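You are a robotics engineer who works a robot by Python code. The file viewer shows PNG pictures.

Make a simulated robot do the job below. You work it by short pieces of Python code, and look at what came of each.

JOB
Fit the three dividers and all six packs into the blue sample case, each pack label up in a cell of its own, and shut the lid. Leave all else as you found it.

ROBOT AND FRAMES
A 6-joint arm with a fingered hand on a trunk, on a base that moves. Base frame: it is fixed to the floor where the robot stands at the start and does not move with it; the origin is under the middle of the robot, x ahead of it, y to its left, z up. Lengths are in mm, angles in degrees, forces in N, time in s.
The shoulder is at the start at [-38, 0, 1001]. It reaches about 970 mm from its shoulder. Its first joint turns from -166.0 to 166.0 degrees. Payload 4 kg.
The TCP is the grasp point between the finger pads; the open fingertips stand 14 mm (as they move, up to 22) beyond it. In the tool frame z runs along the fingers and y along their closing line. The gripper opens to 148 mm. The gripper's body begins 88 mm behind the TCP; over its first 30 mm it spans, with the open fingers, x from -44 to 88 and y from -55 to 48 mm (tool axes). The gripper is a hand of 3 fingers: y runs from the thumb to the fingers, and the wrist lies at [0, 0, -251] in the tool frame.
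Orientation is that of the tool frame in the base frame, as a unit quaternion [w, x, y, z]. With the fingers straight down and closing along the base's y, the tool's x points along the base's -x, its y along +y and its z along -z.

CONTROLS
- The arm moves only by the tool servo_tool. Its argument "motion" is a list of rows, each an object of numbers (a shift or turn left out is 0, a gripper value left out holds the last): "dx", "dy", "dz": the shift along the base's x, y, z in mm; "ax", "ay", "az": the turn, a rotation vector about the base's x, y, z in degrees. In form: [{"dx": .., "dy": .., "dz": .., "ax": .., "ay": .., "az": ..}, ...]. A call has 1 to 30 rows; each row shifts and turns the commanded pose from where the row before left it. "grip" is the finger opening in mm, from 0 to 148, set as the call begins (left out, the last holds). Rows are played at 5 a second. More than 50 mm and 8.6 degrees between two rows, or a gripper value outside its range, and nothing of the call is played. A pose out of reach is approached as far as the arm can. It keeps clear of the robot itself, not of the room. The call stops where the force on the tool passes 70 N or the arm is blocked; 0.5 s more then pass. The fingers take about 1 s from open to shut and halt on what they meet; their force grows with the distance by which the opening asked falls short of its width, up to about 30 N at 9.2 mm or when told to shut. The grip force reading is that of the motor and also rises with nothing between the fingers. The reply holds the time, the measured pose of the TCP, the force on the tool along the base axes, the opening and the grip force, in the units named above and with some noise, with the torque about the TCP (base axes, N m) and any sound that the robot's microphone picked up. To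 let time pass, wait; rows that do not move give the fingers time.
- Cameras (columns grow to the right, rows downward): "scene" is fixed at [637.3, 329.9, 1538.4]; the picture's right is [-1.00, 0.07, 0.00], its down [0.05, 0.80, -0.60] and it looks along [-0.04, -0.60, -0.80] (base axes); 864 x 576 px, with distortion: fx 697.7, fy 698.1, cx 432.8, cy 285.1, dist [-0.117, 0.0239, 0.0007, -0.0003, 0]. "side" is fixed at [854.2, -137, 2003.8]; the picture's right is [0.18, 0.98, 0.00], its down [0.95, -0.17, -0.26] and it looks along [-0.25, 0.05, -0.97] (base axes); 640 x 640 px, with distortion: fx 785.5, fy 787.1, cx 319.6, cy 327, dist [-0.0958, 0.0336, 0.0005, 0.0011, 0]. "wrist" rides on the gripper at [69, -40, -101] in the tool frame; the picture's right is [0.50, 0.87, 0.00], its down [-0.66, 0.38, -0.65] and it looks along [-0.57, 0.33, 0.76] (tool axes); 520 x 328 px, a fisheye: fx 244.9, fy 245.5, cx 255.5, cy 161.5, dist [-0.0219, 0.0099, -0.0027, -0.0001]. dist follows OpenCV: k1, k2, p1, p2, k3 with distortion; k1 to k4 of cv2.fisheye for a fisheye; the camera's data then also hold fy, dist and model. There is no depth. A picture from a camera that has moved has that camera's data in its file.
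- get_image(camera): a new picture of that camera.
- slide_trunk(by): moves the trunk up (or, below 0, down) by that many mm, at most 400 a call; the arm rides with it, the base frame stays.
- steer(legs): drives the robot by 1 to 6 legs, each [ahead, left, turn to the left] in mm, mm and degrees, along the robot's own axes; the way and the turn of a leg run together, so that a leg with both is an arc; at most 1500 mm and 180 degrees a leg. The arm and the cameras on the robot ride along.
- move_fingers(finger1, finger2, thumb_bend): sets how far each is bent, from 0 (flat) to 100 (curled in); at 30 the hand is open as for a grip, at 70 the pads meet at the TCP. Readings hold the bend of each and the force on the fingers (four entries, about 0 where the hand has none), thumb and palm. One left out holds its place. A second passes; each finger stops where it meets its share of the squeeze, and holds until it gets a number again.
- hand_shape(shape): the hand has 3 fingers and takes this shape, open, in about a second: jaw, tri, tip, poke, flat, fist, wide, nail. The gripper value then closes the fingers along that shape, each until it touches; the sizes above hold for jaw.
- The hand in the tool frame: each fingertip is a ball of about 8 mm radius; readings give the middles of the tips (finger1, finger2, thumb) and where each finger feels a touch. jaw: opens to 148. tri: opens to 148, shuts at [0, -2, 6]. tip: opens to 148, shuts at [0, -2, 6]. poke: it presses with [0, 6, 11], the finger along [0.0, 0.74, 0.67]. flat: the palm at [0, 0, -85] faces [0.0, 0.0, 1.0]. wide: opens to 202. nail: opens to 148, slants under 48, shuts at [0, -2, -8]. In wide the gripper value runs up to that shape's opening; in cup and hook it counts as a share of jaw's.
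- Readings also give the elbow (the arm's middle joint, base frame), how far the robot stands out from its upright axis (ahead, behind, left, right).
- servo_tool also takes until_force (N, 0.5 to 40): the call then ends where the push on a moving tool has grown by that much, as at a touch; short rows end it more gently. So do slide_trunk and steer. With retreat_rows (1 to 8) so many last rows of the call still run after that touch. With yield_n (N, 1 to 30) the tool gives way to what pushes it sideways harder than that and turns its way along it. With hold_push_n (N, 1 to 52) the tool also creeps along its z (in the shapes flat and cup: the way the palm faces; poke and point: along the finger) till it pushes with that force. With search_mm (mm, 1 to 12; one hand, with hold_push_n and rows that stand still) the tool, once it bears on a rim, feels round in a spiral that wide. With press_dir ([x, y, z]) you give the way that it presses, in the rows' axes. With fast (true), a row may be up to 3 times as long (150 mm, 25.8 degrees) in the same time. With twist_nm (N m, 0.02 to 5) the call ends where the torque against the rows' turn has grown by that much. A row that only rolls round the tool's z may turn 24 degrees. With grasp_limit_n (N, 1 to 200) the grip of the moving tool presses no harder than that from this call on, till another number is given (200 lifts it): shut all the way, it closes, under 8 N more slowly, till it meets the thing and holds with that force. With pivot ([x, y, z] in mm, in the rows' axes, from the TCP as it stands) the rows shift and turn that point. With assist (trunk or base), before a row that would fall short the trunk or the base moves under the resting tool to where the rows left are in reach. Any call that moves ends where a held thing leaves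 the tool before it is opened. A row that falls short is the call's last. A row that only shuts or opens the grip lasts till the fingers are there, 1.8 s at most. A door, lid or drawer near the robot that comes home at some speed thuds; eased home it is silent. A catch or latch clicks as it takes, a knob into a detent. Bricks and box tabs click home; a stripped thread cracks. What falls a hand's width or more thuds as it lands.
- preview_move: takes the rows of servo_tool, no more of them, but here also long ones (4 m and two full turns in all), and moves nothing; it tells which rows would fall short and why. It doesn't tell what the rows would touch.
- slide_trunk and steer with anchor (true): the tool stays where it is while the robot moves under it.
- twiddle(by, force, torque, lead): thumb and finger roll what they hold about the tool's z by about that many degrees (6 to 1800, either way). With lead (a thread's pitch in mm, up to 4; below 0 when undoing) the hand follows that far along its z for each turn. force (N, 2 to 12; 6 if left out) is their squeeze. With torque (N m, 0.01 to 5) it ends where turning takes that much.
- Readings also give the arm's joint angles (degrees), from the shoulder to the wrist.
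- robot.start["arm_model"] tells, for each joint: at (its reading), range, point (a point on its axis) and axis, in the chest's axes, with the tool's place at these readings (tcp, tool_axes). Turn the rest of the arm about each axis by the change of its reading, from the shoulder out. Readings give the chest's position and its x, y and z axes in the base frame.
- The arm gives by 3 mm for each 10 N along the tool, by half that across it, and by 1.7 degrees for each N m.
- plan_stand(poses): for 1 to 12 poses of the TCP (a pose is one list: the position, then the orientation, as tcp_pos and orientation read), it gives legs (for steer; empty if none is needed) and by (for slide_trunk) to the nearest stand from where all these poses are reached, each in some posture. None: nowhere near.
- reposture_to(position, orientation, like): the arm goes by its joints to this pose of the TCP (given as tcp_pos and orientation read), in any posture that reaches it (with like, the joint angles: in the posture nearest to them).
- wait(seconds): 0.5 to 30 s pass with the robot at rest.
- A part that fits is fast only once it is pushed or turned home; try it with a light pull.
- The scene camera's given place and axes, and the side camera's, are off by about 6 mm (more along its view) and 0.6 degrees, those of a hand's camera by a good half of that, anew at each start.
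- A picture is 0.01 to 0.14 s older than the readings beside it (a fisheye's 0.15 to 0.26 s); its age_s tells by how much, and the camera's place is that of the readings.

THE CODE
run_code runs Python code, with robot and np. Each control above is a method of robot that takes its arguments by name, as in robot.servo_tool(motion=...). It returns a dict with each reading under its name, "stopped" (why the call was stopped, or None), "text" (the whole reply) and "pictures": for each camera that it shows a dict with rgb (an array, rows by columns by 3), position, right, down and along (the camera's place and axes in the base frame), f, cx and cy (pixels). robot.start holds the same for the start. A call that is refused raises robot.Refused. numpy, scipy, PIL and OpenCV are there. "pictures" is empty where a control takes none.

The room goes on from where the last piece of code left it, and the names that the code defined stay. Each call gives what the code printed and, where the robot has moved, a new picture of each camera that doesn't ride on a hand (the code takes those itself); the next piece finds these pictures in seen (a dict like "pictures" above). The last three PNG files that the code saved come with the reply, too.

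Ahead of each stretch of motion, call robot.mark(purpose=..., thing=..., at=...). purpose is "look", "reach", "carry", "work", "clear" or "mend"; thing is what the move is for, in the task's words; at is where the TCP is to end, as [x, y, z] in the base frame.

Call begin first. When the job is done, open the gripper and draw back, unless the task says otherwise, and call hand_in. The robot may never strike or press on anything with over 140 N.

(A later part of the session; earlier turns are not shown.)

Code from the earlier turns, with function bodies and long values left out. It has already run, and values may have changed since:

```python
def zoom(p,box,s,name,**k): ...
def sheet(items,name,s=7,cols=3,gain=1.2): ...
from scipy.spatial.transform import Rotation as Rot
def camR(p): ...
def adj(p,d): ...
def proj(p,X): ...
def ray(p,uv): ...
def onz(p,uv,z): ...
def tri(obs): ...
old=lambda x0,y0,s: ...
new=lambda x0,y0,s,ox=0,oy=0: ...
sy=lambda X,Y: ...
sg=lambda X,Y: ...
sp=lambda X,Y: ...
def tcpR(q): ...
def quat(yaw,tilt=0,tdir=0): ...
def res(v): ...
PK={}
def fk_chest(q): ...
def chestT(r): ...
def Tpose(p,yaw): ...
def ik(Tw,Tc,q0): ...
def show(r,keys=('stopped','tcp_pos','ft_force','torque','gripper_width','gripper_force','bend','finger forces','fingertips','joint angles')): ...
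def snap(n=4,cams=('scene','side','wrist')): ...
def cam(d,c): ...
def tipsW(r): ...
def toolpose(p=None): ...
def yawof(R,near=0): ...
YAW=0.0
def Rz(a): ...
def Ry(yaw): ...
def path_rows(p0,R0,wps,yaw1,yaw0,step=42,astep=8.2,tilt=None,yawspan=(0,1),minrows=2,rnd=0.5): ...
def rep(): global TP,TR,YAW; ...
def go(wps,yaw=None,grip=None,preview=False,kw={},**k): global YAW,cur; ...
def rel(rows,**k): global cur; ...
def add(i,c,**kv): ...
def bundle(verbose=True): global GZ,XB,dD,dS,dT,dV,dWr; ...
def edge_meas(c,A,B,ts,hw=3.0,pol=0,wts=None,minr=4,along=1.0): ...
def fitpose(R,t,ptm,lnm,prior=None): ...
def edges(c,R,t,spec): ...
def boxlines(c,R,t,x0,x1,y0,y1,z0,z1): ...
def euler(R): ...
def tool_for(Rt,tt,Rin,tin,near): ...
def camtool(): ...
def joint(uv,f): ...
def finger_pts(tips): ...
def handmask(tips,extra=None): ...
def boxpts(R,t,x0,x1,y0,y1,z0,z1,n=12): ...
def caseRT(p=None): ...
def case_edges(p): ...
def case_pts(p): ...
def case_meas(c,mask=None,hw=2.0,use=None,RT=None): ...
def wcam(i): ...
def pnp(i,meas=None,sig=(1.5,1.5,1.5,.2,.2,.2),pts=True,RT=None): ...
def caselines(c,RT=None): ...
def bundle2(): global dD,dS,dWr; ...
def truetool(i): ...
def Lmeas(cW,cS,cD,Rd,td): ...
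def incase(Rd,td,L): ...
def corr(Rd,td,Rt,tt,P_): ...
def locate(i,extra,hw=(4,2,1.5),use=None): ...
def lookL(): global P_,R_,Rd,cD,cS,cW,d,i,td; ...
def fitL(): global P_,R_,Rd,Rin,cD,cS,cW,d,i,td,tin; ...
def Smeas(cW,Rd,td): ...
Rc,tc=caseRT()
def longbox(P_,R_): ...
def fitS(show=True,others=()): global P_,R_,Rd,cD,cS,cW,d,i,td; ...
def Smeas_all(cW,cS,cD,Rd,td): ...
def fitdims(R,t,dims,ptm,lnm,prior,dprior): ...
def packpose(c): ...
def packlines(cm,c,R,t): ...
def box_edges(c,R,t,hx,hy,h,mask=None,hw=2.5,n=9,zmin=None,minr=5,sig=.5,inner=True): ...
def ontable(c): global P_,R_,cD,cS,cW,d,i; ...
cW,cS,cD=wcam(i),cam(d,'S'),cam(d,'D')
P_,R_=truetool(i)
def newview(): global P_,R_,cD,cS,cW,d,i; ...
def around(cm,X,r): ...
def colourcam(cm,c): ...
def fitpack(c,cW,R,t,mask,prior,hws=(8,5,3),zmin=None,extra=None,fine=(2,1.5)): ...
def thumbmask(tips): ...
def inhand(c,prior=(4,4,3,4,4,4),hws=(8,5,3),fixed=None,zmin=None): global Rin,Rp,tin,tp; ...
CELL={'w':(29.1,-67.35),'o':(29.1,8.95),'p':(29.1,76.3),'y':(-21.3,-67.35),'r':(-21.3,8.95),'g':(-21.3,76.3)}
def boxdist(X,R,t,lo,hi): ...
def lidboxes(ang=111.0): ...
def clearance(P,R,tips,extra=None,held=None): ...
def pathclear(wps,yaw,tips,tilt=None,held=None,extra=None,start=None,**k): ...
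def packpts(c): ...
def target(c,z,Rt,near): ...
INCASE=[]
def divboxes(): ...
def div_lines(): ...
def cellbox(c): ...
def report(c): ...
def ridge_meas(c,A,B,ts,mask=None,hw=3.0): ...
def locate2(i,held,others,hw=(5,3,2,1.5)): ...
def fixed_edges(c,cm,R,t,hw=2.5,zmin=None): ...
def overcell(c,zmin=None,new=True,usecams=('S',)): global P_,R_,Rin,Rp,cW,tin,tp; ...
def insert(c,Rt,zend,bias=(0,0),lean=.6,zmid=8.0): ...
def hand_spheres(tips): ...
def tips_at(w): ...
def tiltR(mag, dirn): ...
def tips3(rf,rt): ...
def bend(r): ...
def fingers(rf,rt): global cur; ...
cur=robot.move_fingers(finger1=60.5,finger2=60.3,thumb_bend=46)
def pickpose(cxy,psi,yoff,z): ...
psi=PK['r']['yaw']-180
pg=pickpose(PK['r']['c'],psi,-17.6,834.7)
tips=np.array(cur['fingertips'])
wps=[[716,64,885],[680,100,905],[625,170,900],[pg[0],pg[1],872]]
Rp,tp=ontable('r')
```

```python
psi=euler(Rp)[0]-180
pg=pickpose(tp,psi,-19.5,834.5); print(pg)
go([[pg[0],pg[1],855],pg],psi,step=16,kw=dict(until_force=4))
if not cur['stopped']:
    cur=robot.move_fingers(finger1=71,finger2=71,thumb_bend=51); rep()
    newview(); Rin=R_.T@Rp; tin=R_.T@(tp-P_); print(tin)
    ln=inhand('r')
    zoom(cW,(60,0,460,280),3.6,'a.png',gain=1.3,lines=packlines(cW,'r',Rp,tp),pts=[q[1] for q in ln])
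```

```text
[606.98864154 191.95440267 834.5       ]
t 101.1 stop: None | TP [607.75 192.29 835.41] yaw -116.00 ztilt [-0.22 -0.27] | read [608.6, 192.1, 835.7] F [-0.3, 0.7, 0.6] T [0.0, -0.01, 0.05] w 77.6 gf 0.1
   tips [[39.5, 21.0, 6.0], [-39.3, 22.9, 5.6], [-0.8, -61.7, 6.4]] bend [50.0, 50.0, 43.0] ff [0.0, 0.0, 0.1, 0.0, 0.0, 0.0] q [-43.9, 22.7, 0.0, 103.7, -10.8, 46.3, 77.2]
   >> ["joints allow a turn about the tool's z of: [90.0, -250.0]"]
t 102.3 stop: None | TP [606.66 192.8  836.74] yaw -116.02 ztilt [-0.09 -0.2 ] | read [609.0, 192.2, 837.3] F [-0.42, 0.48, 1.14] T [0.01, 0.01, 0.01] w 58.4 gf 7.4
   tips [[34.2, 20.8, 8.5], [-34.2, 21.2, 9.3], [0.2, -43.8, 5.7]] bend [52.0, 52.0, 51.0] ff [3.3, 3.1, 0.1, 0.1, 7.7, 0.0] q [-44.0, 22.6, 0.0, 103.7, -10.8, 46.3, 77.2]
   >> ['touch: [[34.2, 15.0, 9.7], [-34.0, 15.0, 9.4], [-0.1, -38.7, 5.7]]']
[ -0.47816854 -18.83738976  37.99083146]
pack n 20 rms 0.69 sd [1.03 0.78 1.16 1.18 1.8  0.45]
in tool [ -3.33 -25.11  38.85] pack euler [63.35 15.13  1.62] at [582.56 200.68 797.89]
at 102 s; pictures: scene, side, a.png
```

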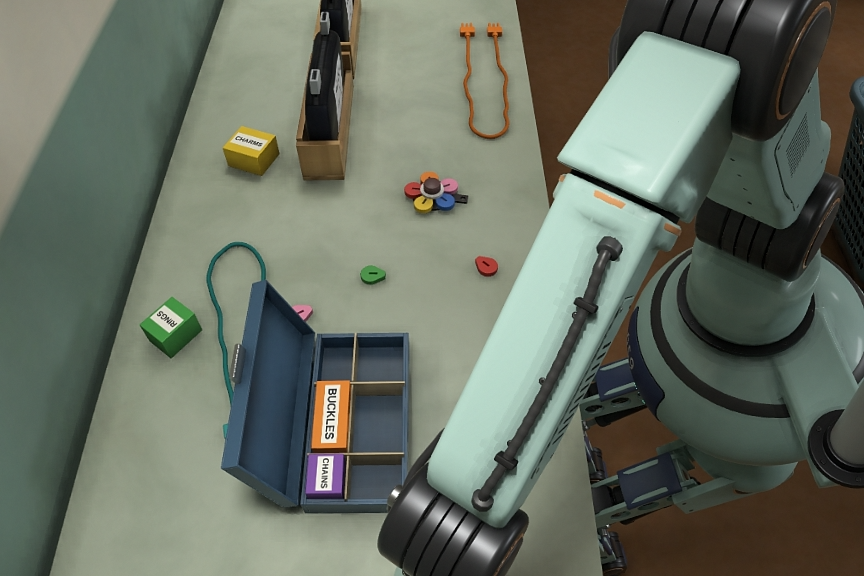

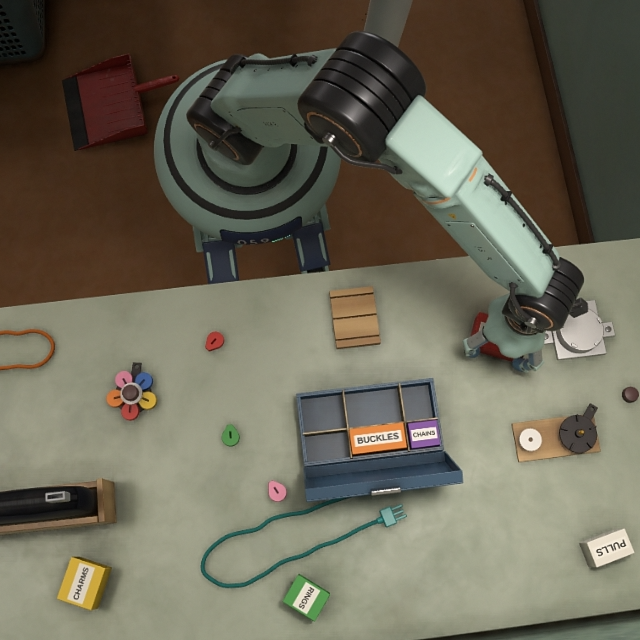

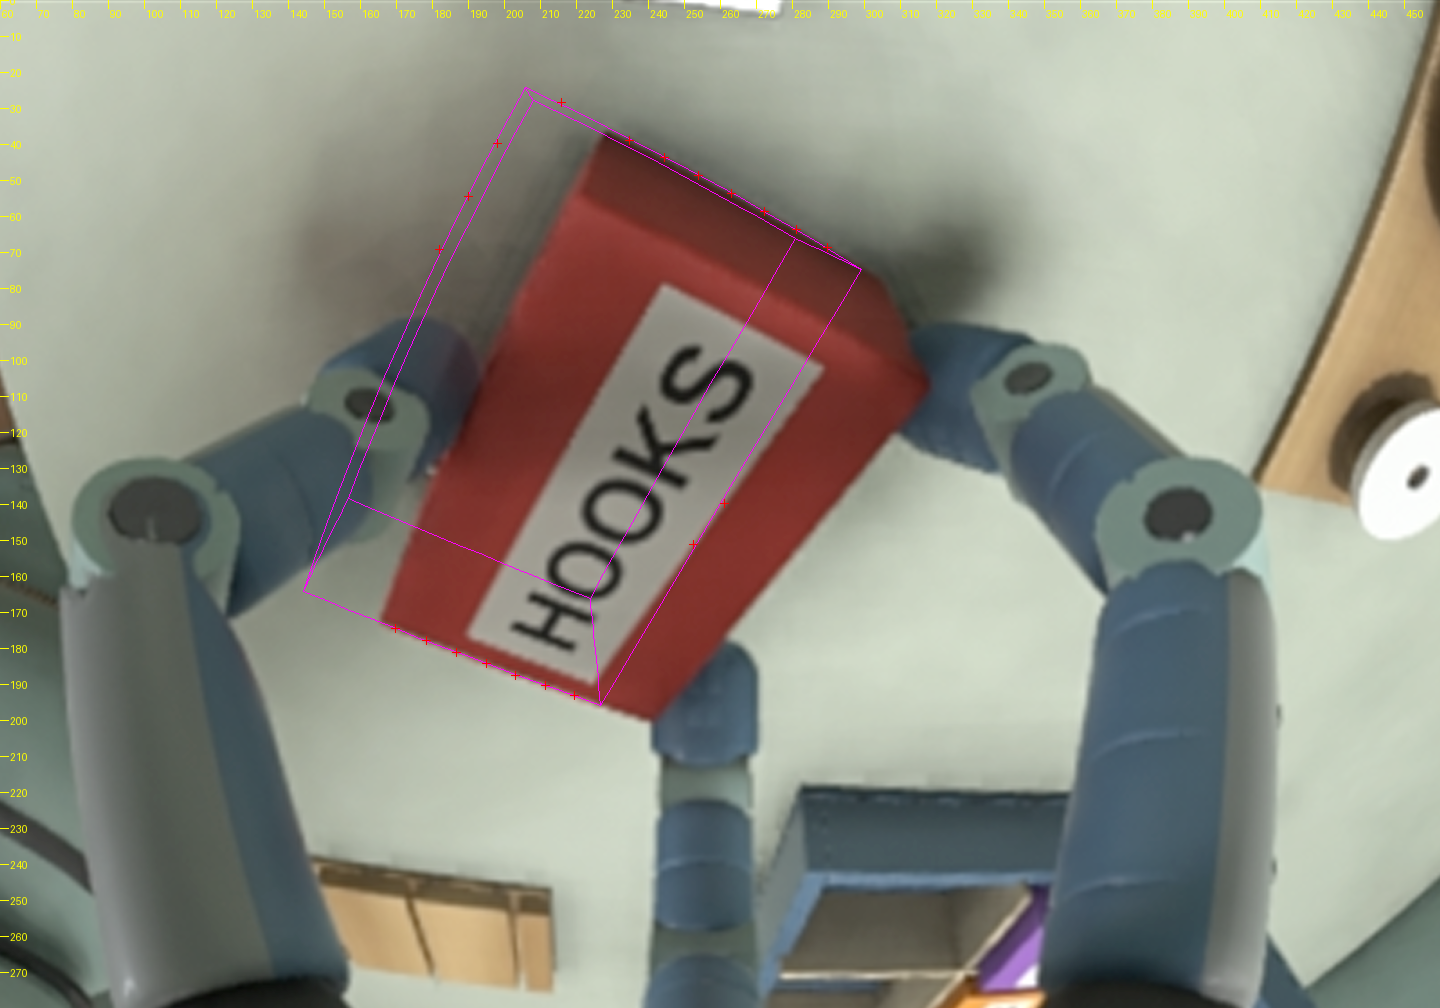

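```python
Rin=R_.T@Rz(64.03); tin=np.array([-0.5,-11.9,38.0])
ln=inhand('r',prior=(2,2,1.5,2,2,2),hws=(5,3))
zoom(cW,(60,0,460,280),3.6,'a.png',gain=1.3,lines=packlines(cW,'r',Rp,tp),pts=[q[1] for q in ln])
Rt=Rc@Rz(90)
p,yw,tl=target('r',14,Rt,-93.4); print(p,yw,tl)
```

```text
pack n 58 rms 0.61 sd [0.14 0.14 0.21 0.39 0.2  0.18]
in tool [ -0.44 -11.47  36.76] pack euler [63.89 -0.85  0.63] at [596.1  197.3  799.98]
[681.01183471 -18.31322597 877.40187685] -93.30945608396908 [-1.10441697 -0.57868072  0.00598534]
at 102 s; pictures: a.png
```

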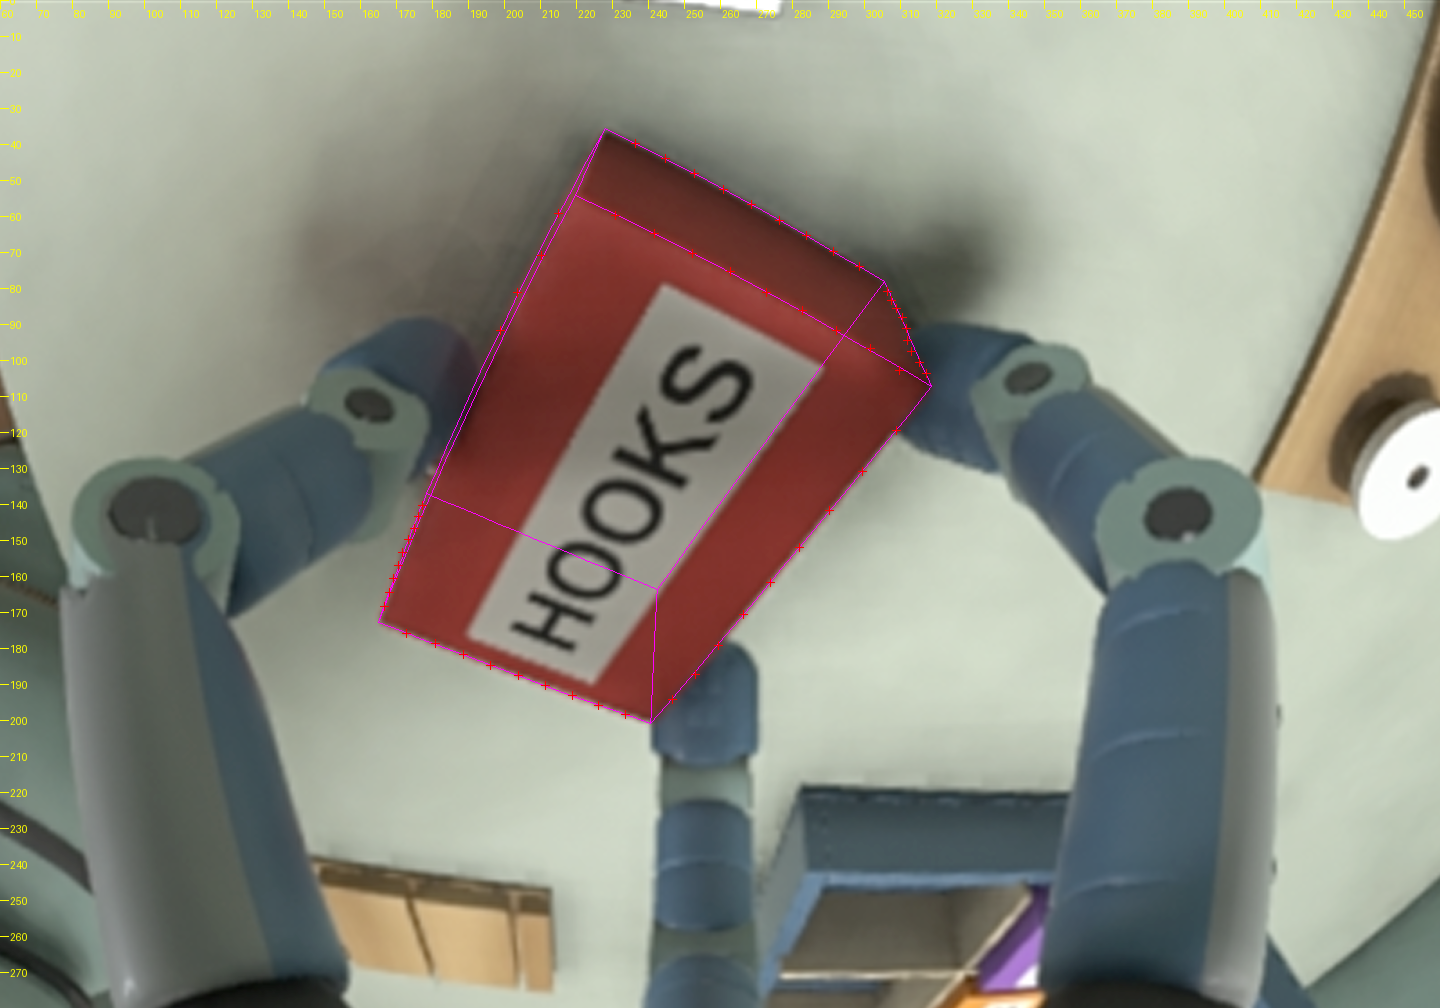

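```python
robot.mark(purpose='carry',thing='HOOKS pack',at=[681,-18,860])
P0,_=toolpose()
wps=[P0+[0,-2,58],[p[0]-3,p[1]+6,900],p]
pathclear(wps,yw,np.array(cur['fingertips']),tl)
go(wps,yw,tilt=tl,step=36,yawspan=(0.12,0.85))
overcell('r')
```

```text
9 rows; least room {'lidtop': 59.9, 'lidfront': 65.7, 'lidback': 46.8, 'lidm': 81.4, 'lidp': 66.6, 'handle': 77.1}
t 104.8 stop: None | TP [683.34 -21.   876.66] yaw -93.20 ztilt [ 0.79 -1.12] | read [683.3, -19.9, 875.8] F [0.4, 0.5, -1.5] T [0.0, 0.0, -0.02] w 58.4 gf 7.7
   tips [[34.1, 22.0, 9.0], [-33.9, 21.1, 10.3], [-0.6, -43.1, 5.6]] bend [52.0, 51.0, 51.0] ff [3.9, 4.1, 0.0, 0.0, 7.9, 0.0] q [-16.9, 11.5, 0.0, 110.2, -6.1, 47.3, 24.1]
   >> ['touch: [[33.7, 16.2, 9.6], [-34.9, 15.5, 10.1], [-0.3, -37.4, 7.0]]', "joints allow a turn about the tool's z of: [140.0, -190.0]"]
pack n 46 rms 0.75 sd [0.15 0.22 0.23 0.42 0.37 0.19]
in tool [  0.34 -11.21  36.37] pack euler [87.31 -2.08 -1.21] at [672.67 -20.75 840.12]
view 41 n 36 rms 0.4 dV [-0.43 -1.14 -0.16 -0.04 -0.07 -0.06] sd [0.41 0.52 0.24]
pack bottom in case frame [-19.4    7.58  13.02] off cell [ 1.9  -1.37] yaw 90.69 lean(x,y) [-1.13 -2.01]
pack n 78 rms 0.95 sd [0.12 0.13 0.18 0.36 0.16 0.17]
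in tool [ -0.05 -11.89  36.93] pack euler [86.48 -0.12  1.26] at [671.02 -20.65 839.  ]
pack bottom in case frame [-20.08   7.17  12.46] off cell [ 1.22 -1.78] yaw 89.87 lean(x,y) [ 1.26 -0.12]
at 105 s; pictures: scene, side, a.png, b.png
```

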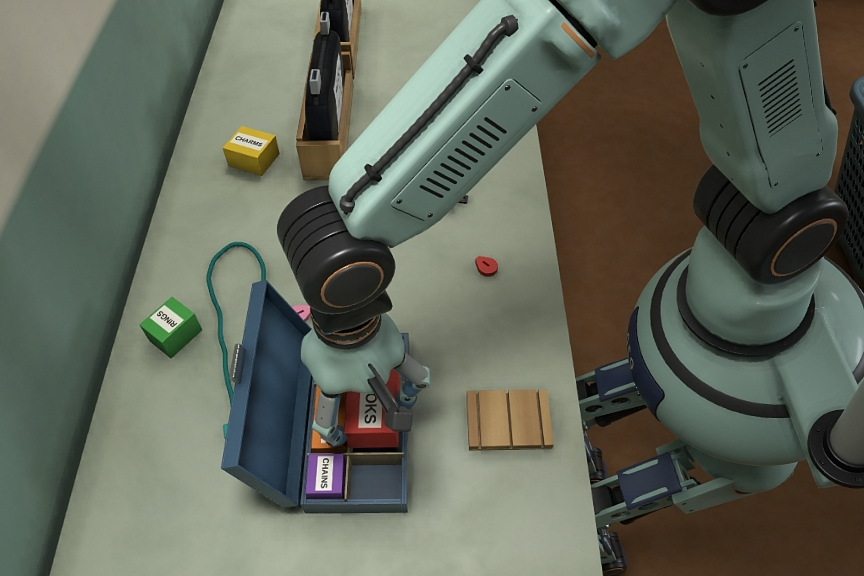

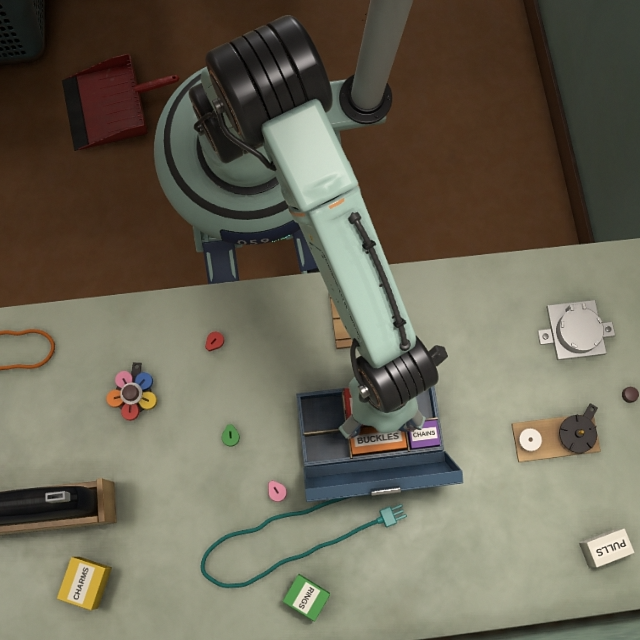

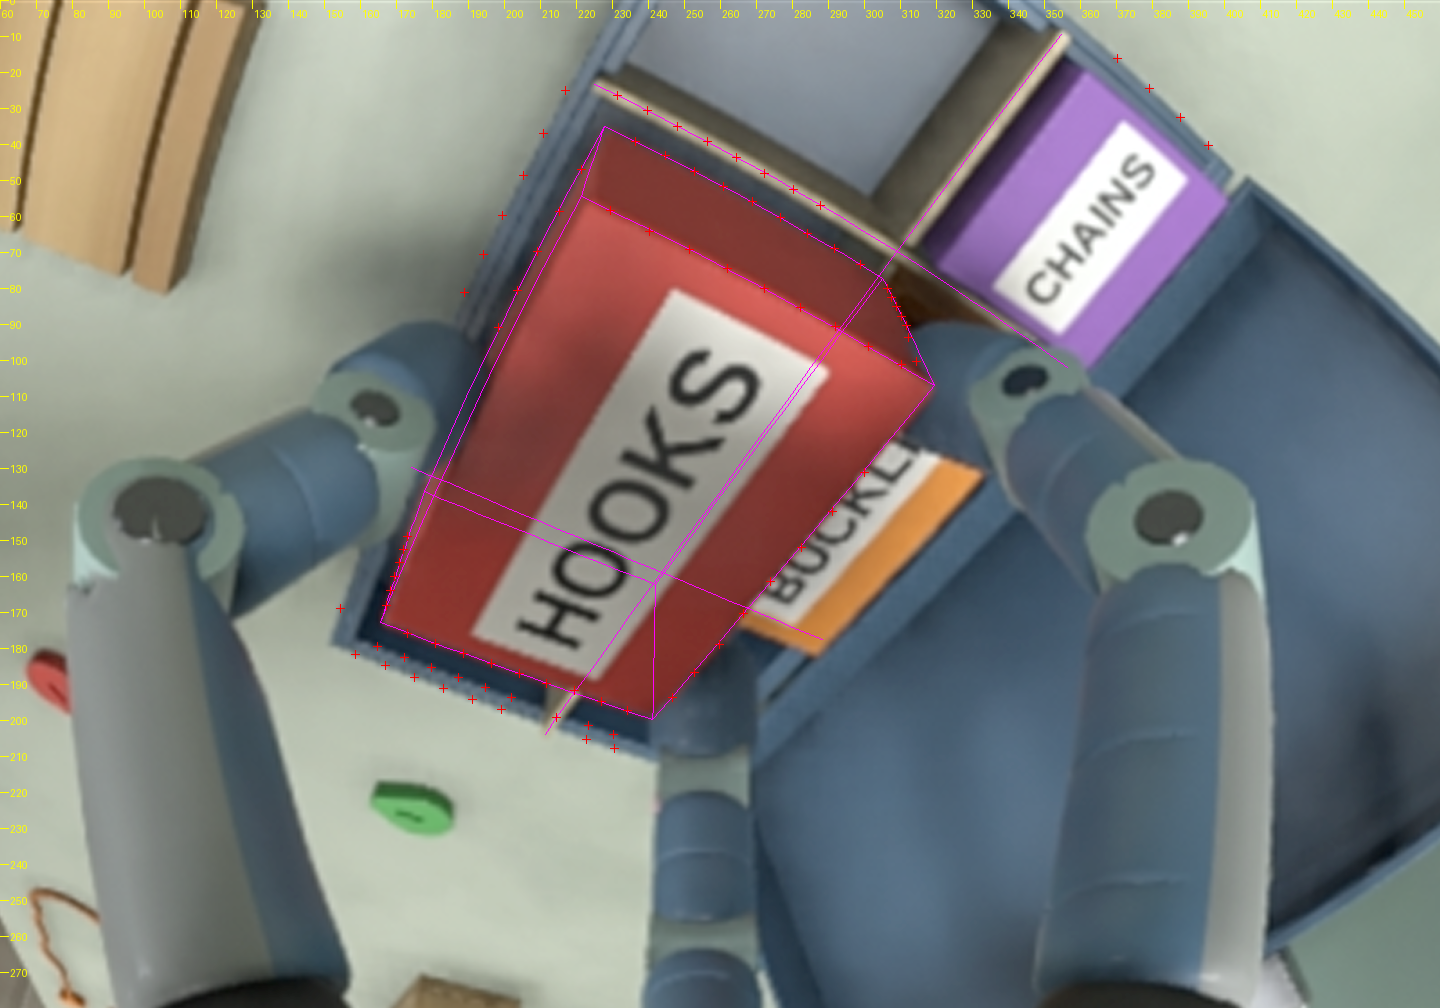

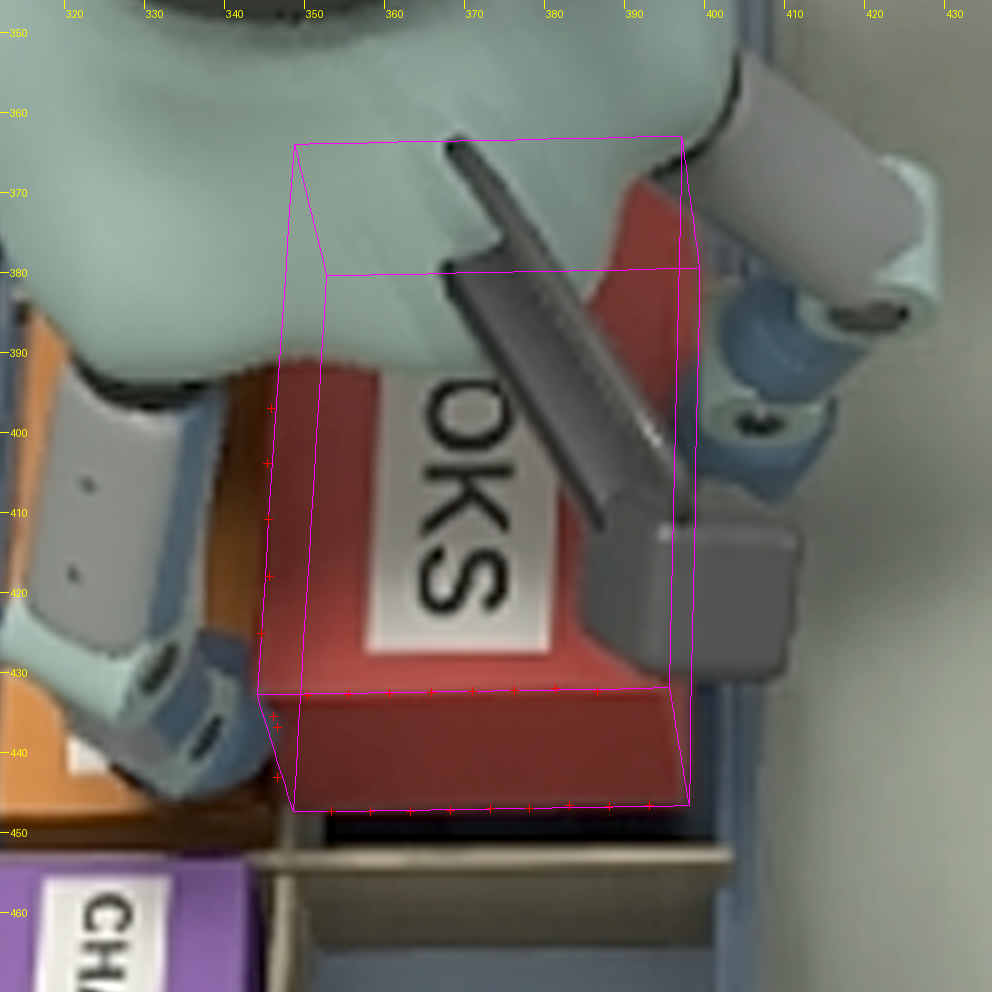

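```python
insert('r',Rt,-3.5,bias=(-0.6,0.2),lean=0.2,zmid=9.5)
overcell('r',zmin=tc[2]+9)
```

```text
[-1.86  2.13 -2.91] [-0.04 -0.25  0.13]
t 107.3 stop: stopped in row 10: the force on the tool changed by as much as was asked; the commanded pose now lies on the row's line, as far along as the tool got | TP [680.38 -18.46 861.7 ] yaw -93.17 ztilt [ 0.84 -1.28] | read [682.7, -17.4, 861.6] F [0.8, -0.1, 0.5] T [0.05, -0.12, 0.03] w 59.3 gf 5.6
   tips [[32.9, 21.4, 8.8], [-34.2, 19.6, 10.3], [0.0, -45.6, 5.8]] bend [52.0, 52.0, 50.0] ff [3.9, 3.5, 0.0, 0.0, 4.0, 0.0] q [-17.3, 12.7, 0.0, 111.3, -6.5, 44.9, 24.9]
   >> ['touch: [[35.2, 15.6, 12.6], [-33.9, 14.2, 9.6], [0.1, -38.2, 6.2]]', "joints allow a turn about the tool's z of: [140.0, -190.0]", "stopped in row 10: the force on the tool changed by as much as was asked; the commanded pose now lies on the row's line, as far along as the tool got"]
pack n 38 rms 0.68 sd [0.4  0.24 0.39 0.49 0.33 0.29]
in tool [  0.82 -13.66  36.17] pack euler [86.82 -0.69  0.81] at [667.31 -17.7  825.3 ]
view 42 n 36 rms 0.58 dV [ 0.47 -0.09  0.4   0.    0.21 -0.04] sd [0.58 0.55 0.21]
pack bottom in case frame [-22.96  10.2   -1.61] off cell [-1.66  1.25] yaw 90.38 lean(x,y) [ 0.7  -0.75]
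pack n 50 rms 0.91 sd [0.31 0.22 0.3  0.42 0.28 0.19]
in tool [ -0.06 -13.45  37.07] pack euler [86.49  0.02  1.19] at [668.51 -18.36 824.05]
pack bottom in case frame [-22.72   9.31  -2.48] off cell [-1.42  0.36] yaw 89.88 lean(x,y) [1.19 0.01]
at 107 s; pictures: scene, side, a.png, b.png
```

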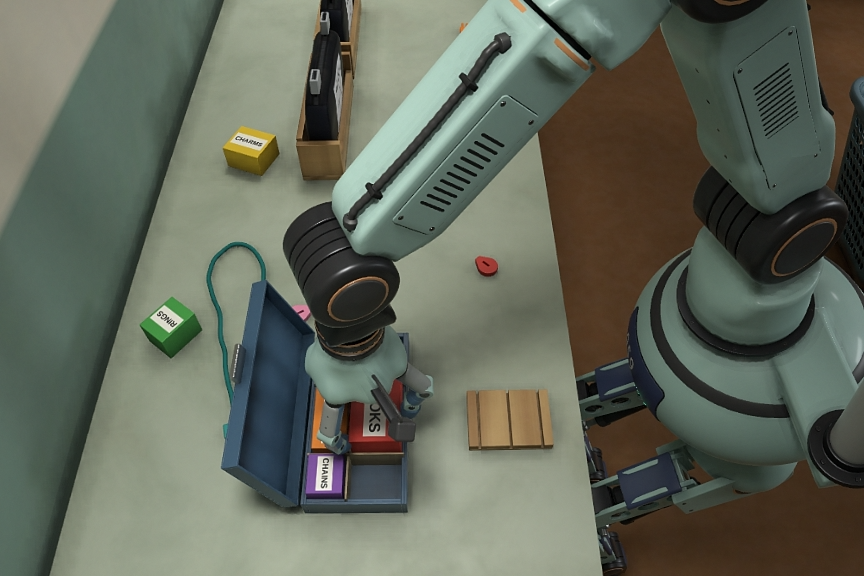

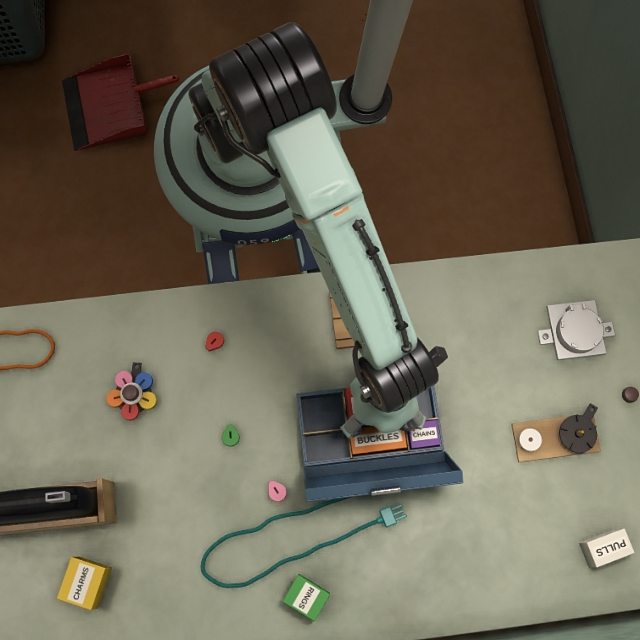

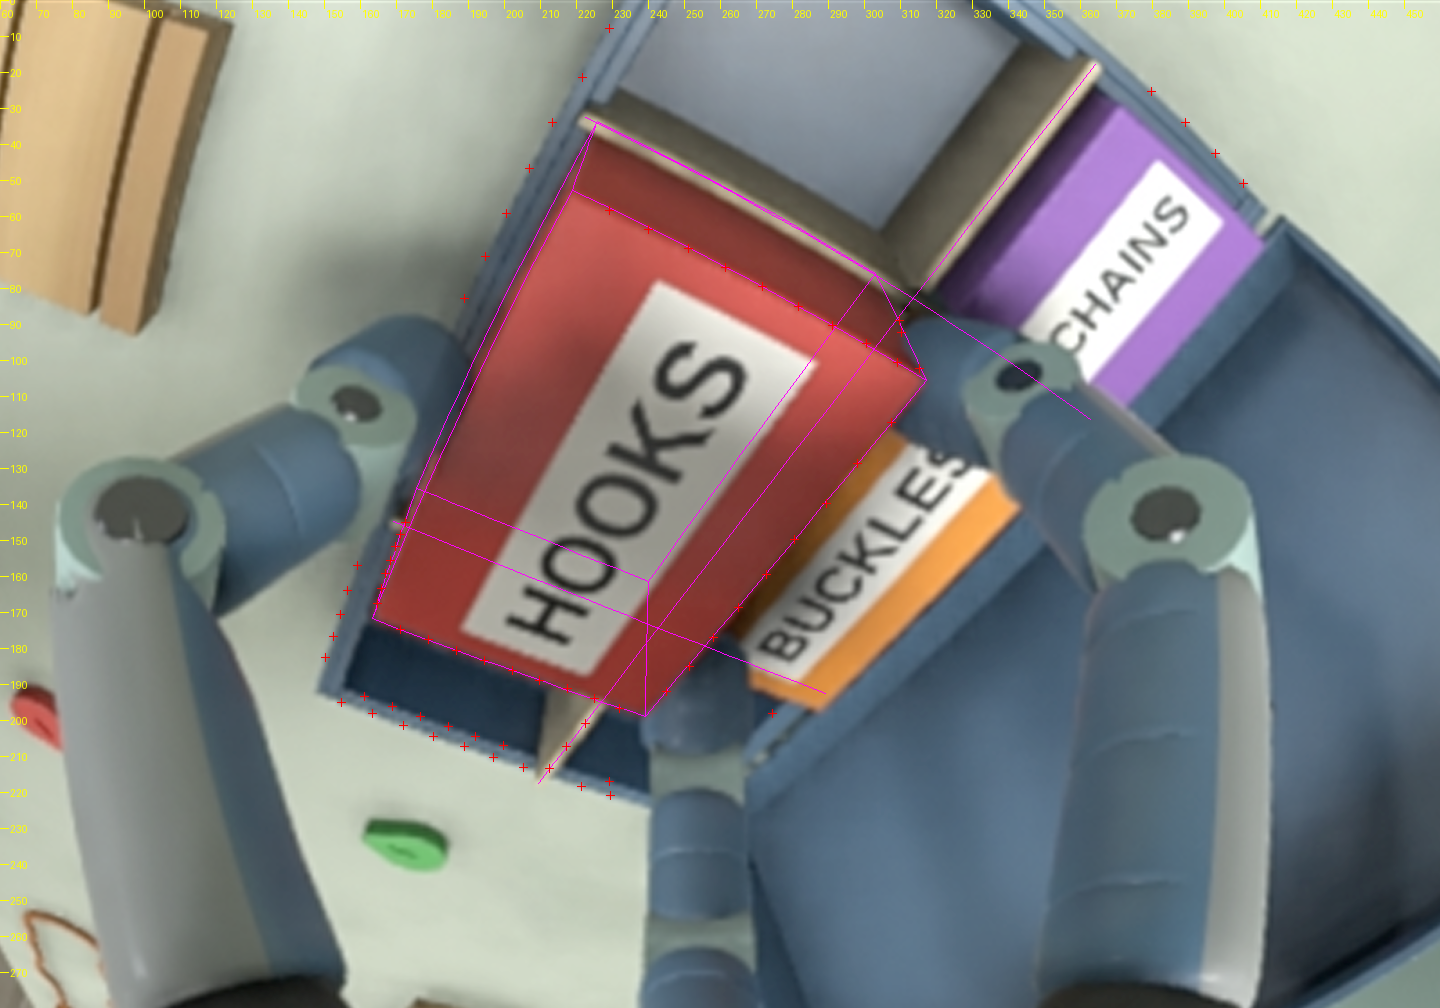

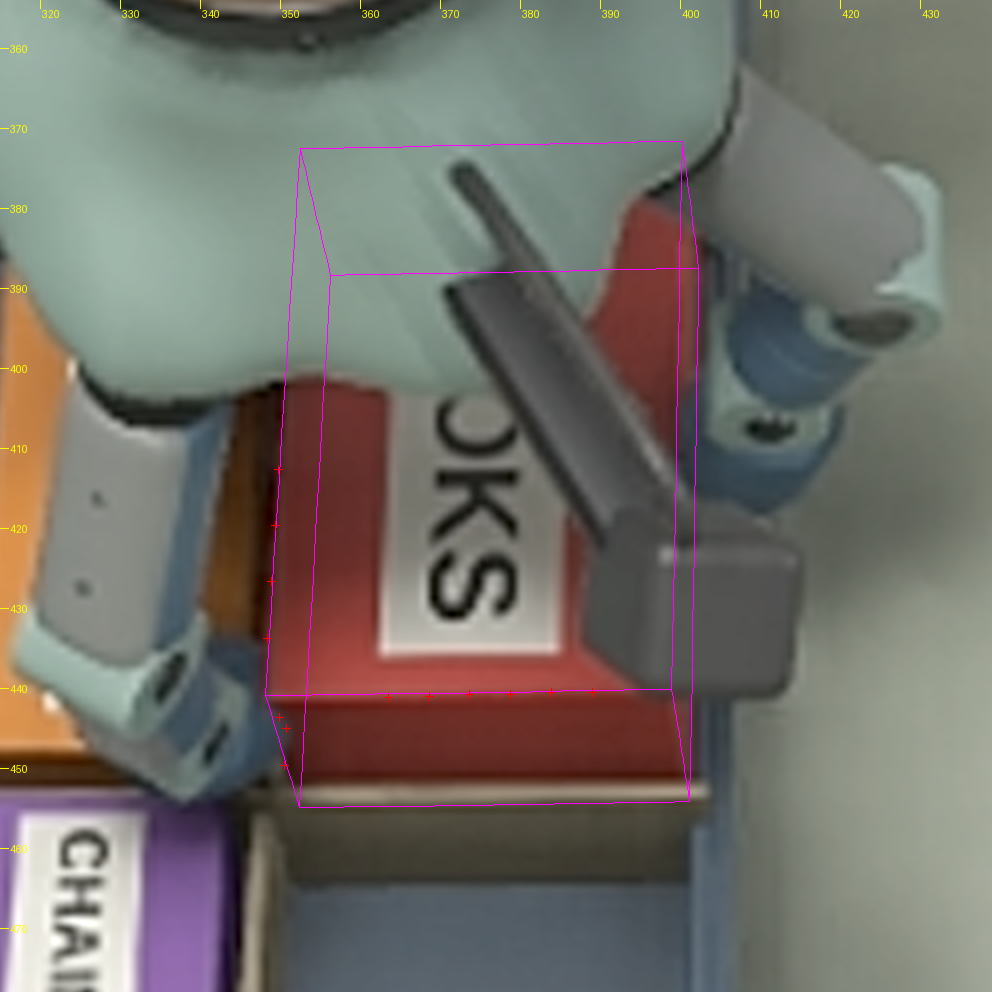

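```python
robot.mark(purpose='clear',thing='HOOKS pack',at=[682,-18,862])
rel([[0.9,0,0.6]])
cur=robot.move_fingers(finger1=46,finger2=46,thumb_bend=44); rep()
newview()
zoom(cW,(60,0,460,280),3.6,'a.png',gain=1.3,lines=packlines(cW,'r',Rc@Rz(90),tc+Rc@np.array([*CELL['r'],-23.5])))
```

```text
t 108.0 stop: None | TP [682.16 -18.32 862.16] yaw -93.08 ztilt [ 0.82 -1.18] | read [682.6, -17.6, 861.6] F [-0.2, -0.8, -1.1] T [0.0, -0.01, -0.03] w 59.2 gf 4.6
   tips [[35.8, 21.7, 8.8], [-33.1, 20.3, 10.8], [-0.4, -45.2, 7.5]] bend [52.0, 52.0, 51.0] ff [1.8, 2.8, 0.0, 0.1, 4.5, 0.1] q [-17.3, 12.7, 0.0, 111.0, -6.4, 45.3, 24.9]
   >> ['touch: [[35.0, 14.3, 9.4], [-33.1, 13.6, 11.0], [-0.1, -39.4, 7.4]]', "joints allow a turn about the tool's z of: [140.0, -190.0]"]
t 109.3 stop: None | TP [682.34 -18.32 862.35] yaw -93.08 ztilt [ 0.81 -1.18] | read [682.7, -17.5, 861.7] F [-0.03, 0.05, -0.12] T [-0.01, 0.02, 0.02] w 80.9 gf 0.0
   tips [[46.9, 27.4, 5.6], [-46.5, 27.5, 8.6], [-0.2, -56.1, 5.1]] bend [45.0, 45.0, 44.0] ff [0.0, 0.0, 0.0, 0.0, 0.1, 0.1] q [-17.3, 12.8, 0.0, 111.0, -6.4, 45.3, 24.9]
at 109 s; pictures: scene, side, a.png
```

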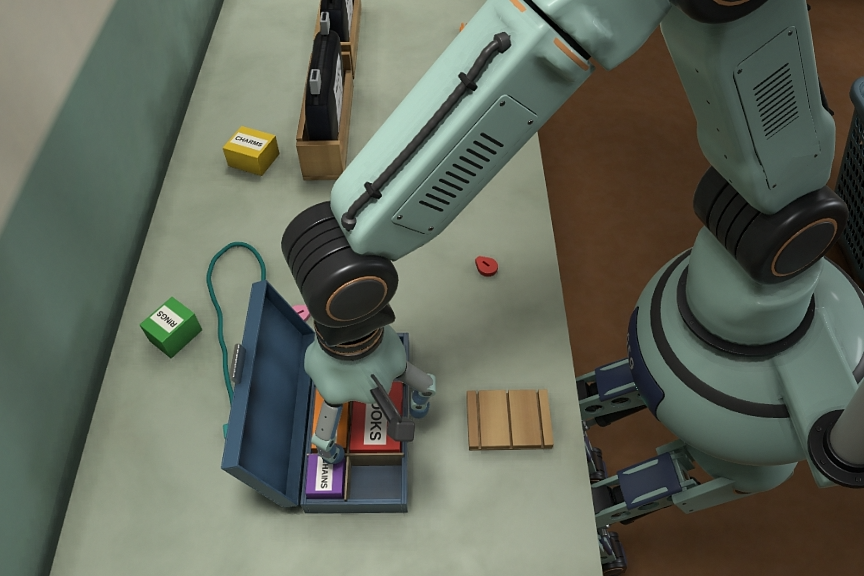

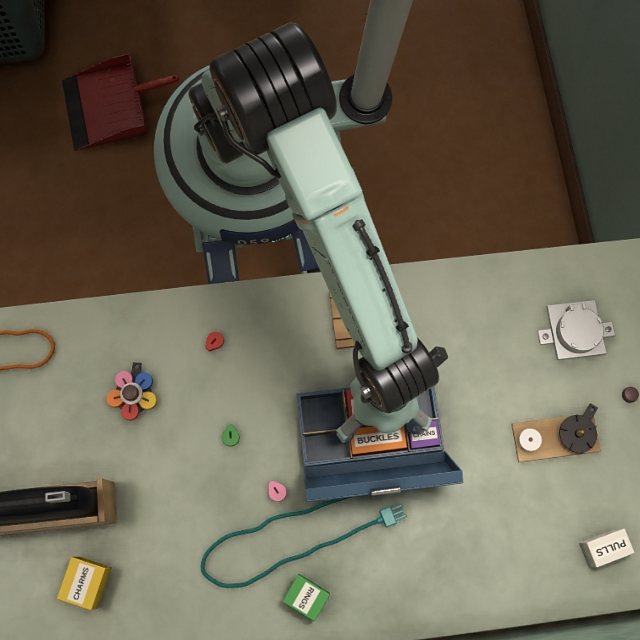

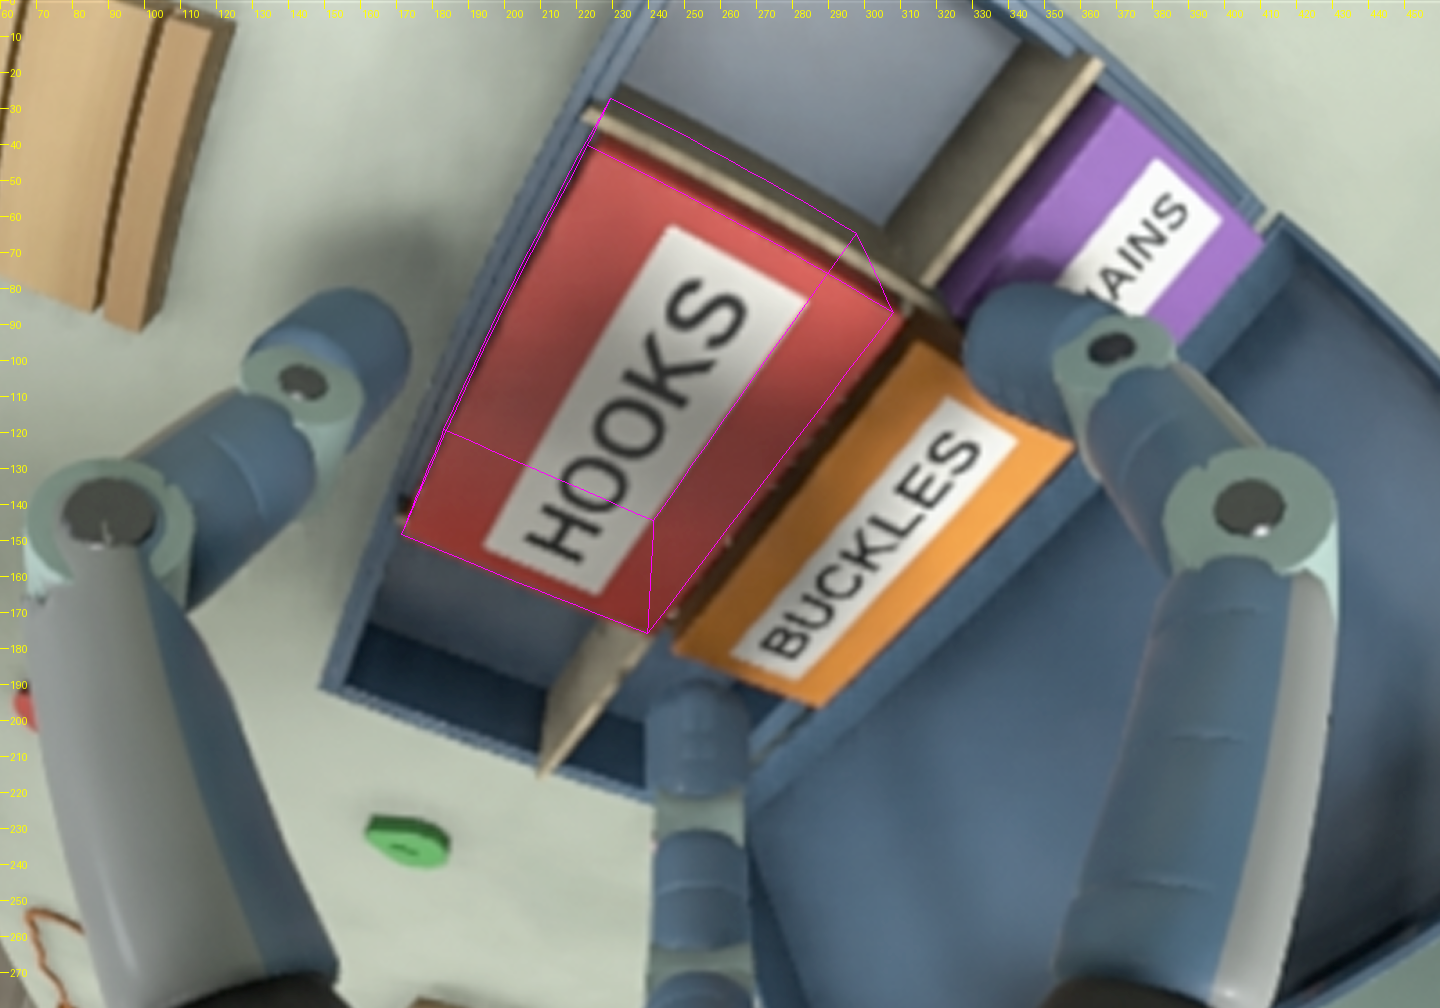

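```python
INCASE.append('r')
zoom(cS,(205,0,385,200),6,'a.png',gain=1.3)
zoom(cD,(0,465,150,625),7,'b.png',gain=1.3)
for psi in (-26.6,-206.6):
    pg=pickpose(PK['y']['c'],psi,-21.8,834.5)
    for z in (834.5,872,900):
        P0,R0=toolpose()
        dR=np.degrees(Rot.from_matrix(Ry(psi)@Ry(YAW).T).as_rotvec())
        dp=np.r_[pg[:2],z]-P0
        print(psi,z,robot.preview_move(motion=[dict(dx=0,dy=0,dz=40),dict(dx=dp[0],dy=dp[1],dz=dp[2]-40,ax=0,ay=0,az=psi-YAW)])['text'][:300].replace('\n',' | '))
```

```text
-26.6 834.5 every row is in reach | fingertips at the last pose, as now bent (base frame): [[831.0, -416.0, 828.0], [915.0, -458.0, 828.0], [835.0, -511.0, 828.0]]
-26.6 872 every row is in reach | fingertips at the last pose, as now bent (base frame): [[831.0, -416.0, 866.0], [915.0, -458.0, 865.0], [835.0, -511.0, 865.0]]
-26.6 900 every row is in reach | fingertips at the last pose, as now bent (base frame): [[831.0, -416.0, 894.0], [915.0, -458.0, 893.0], [835.0, -511.0, 893.0]]
-206.6 834.5 every row is in reach | fingertips at the last pose, as now bent (base frame): [[871.0, -545.0, 828.0], [787.0, -503.0, 828.0], [866.0, -450.0, 828.0]]
-206.6 872 every row is in reach | fingertips at the last pose, as now bent (base frame): [[871.0, -545.0, 866.0], [787.0, -503.0, 865.0], [866.0, -450.0, 865.0]]
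-206.6 900 every row is in reach | fingertips at the last pose, as now bent (base frame): [[871.0, -545.0, 894.0], [787.0, -503.0, 893.0], [866.0, -450.0, 893.0]]
at 109 s; pictures: scene, side, a.png, b.png
```

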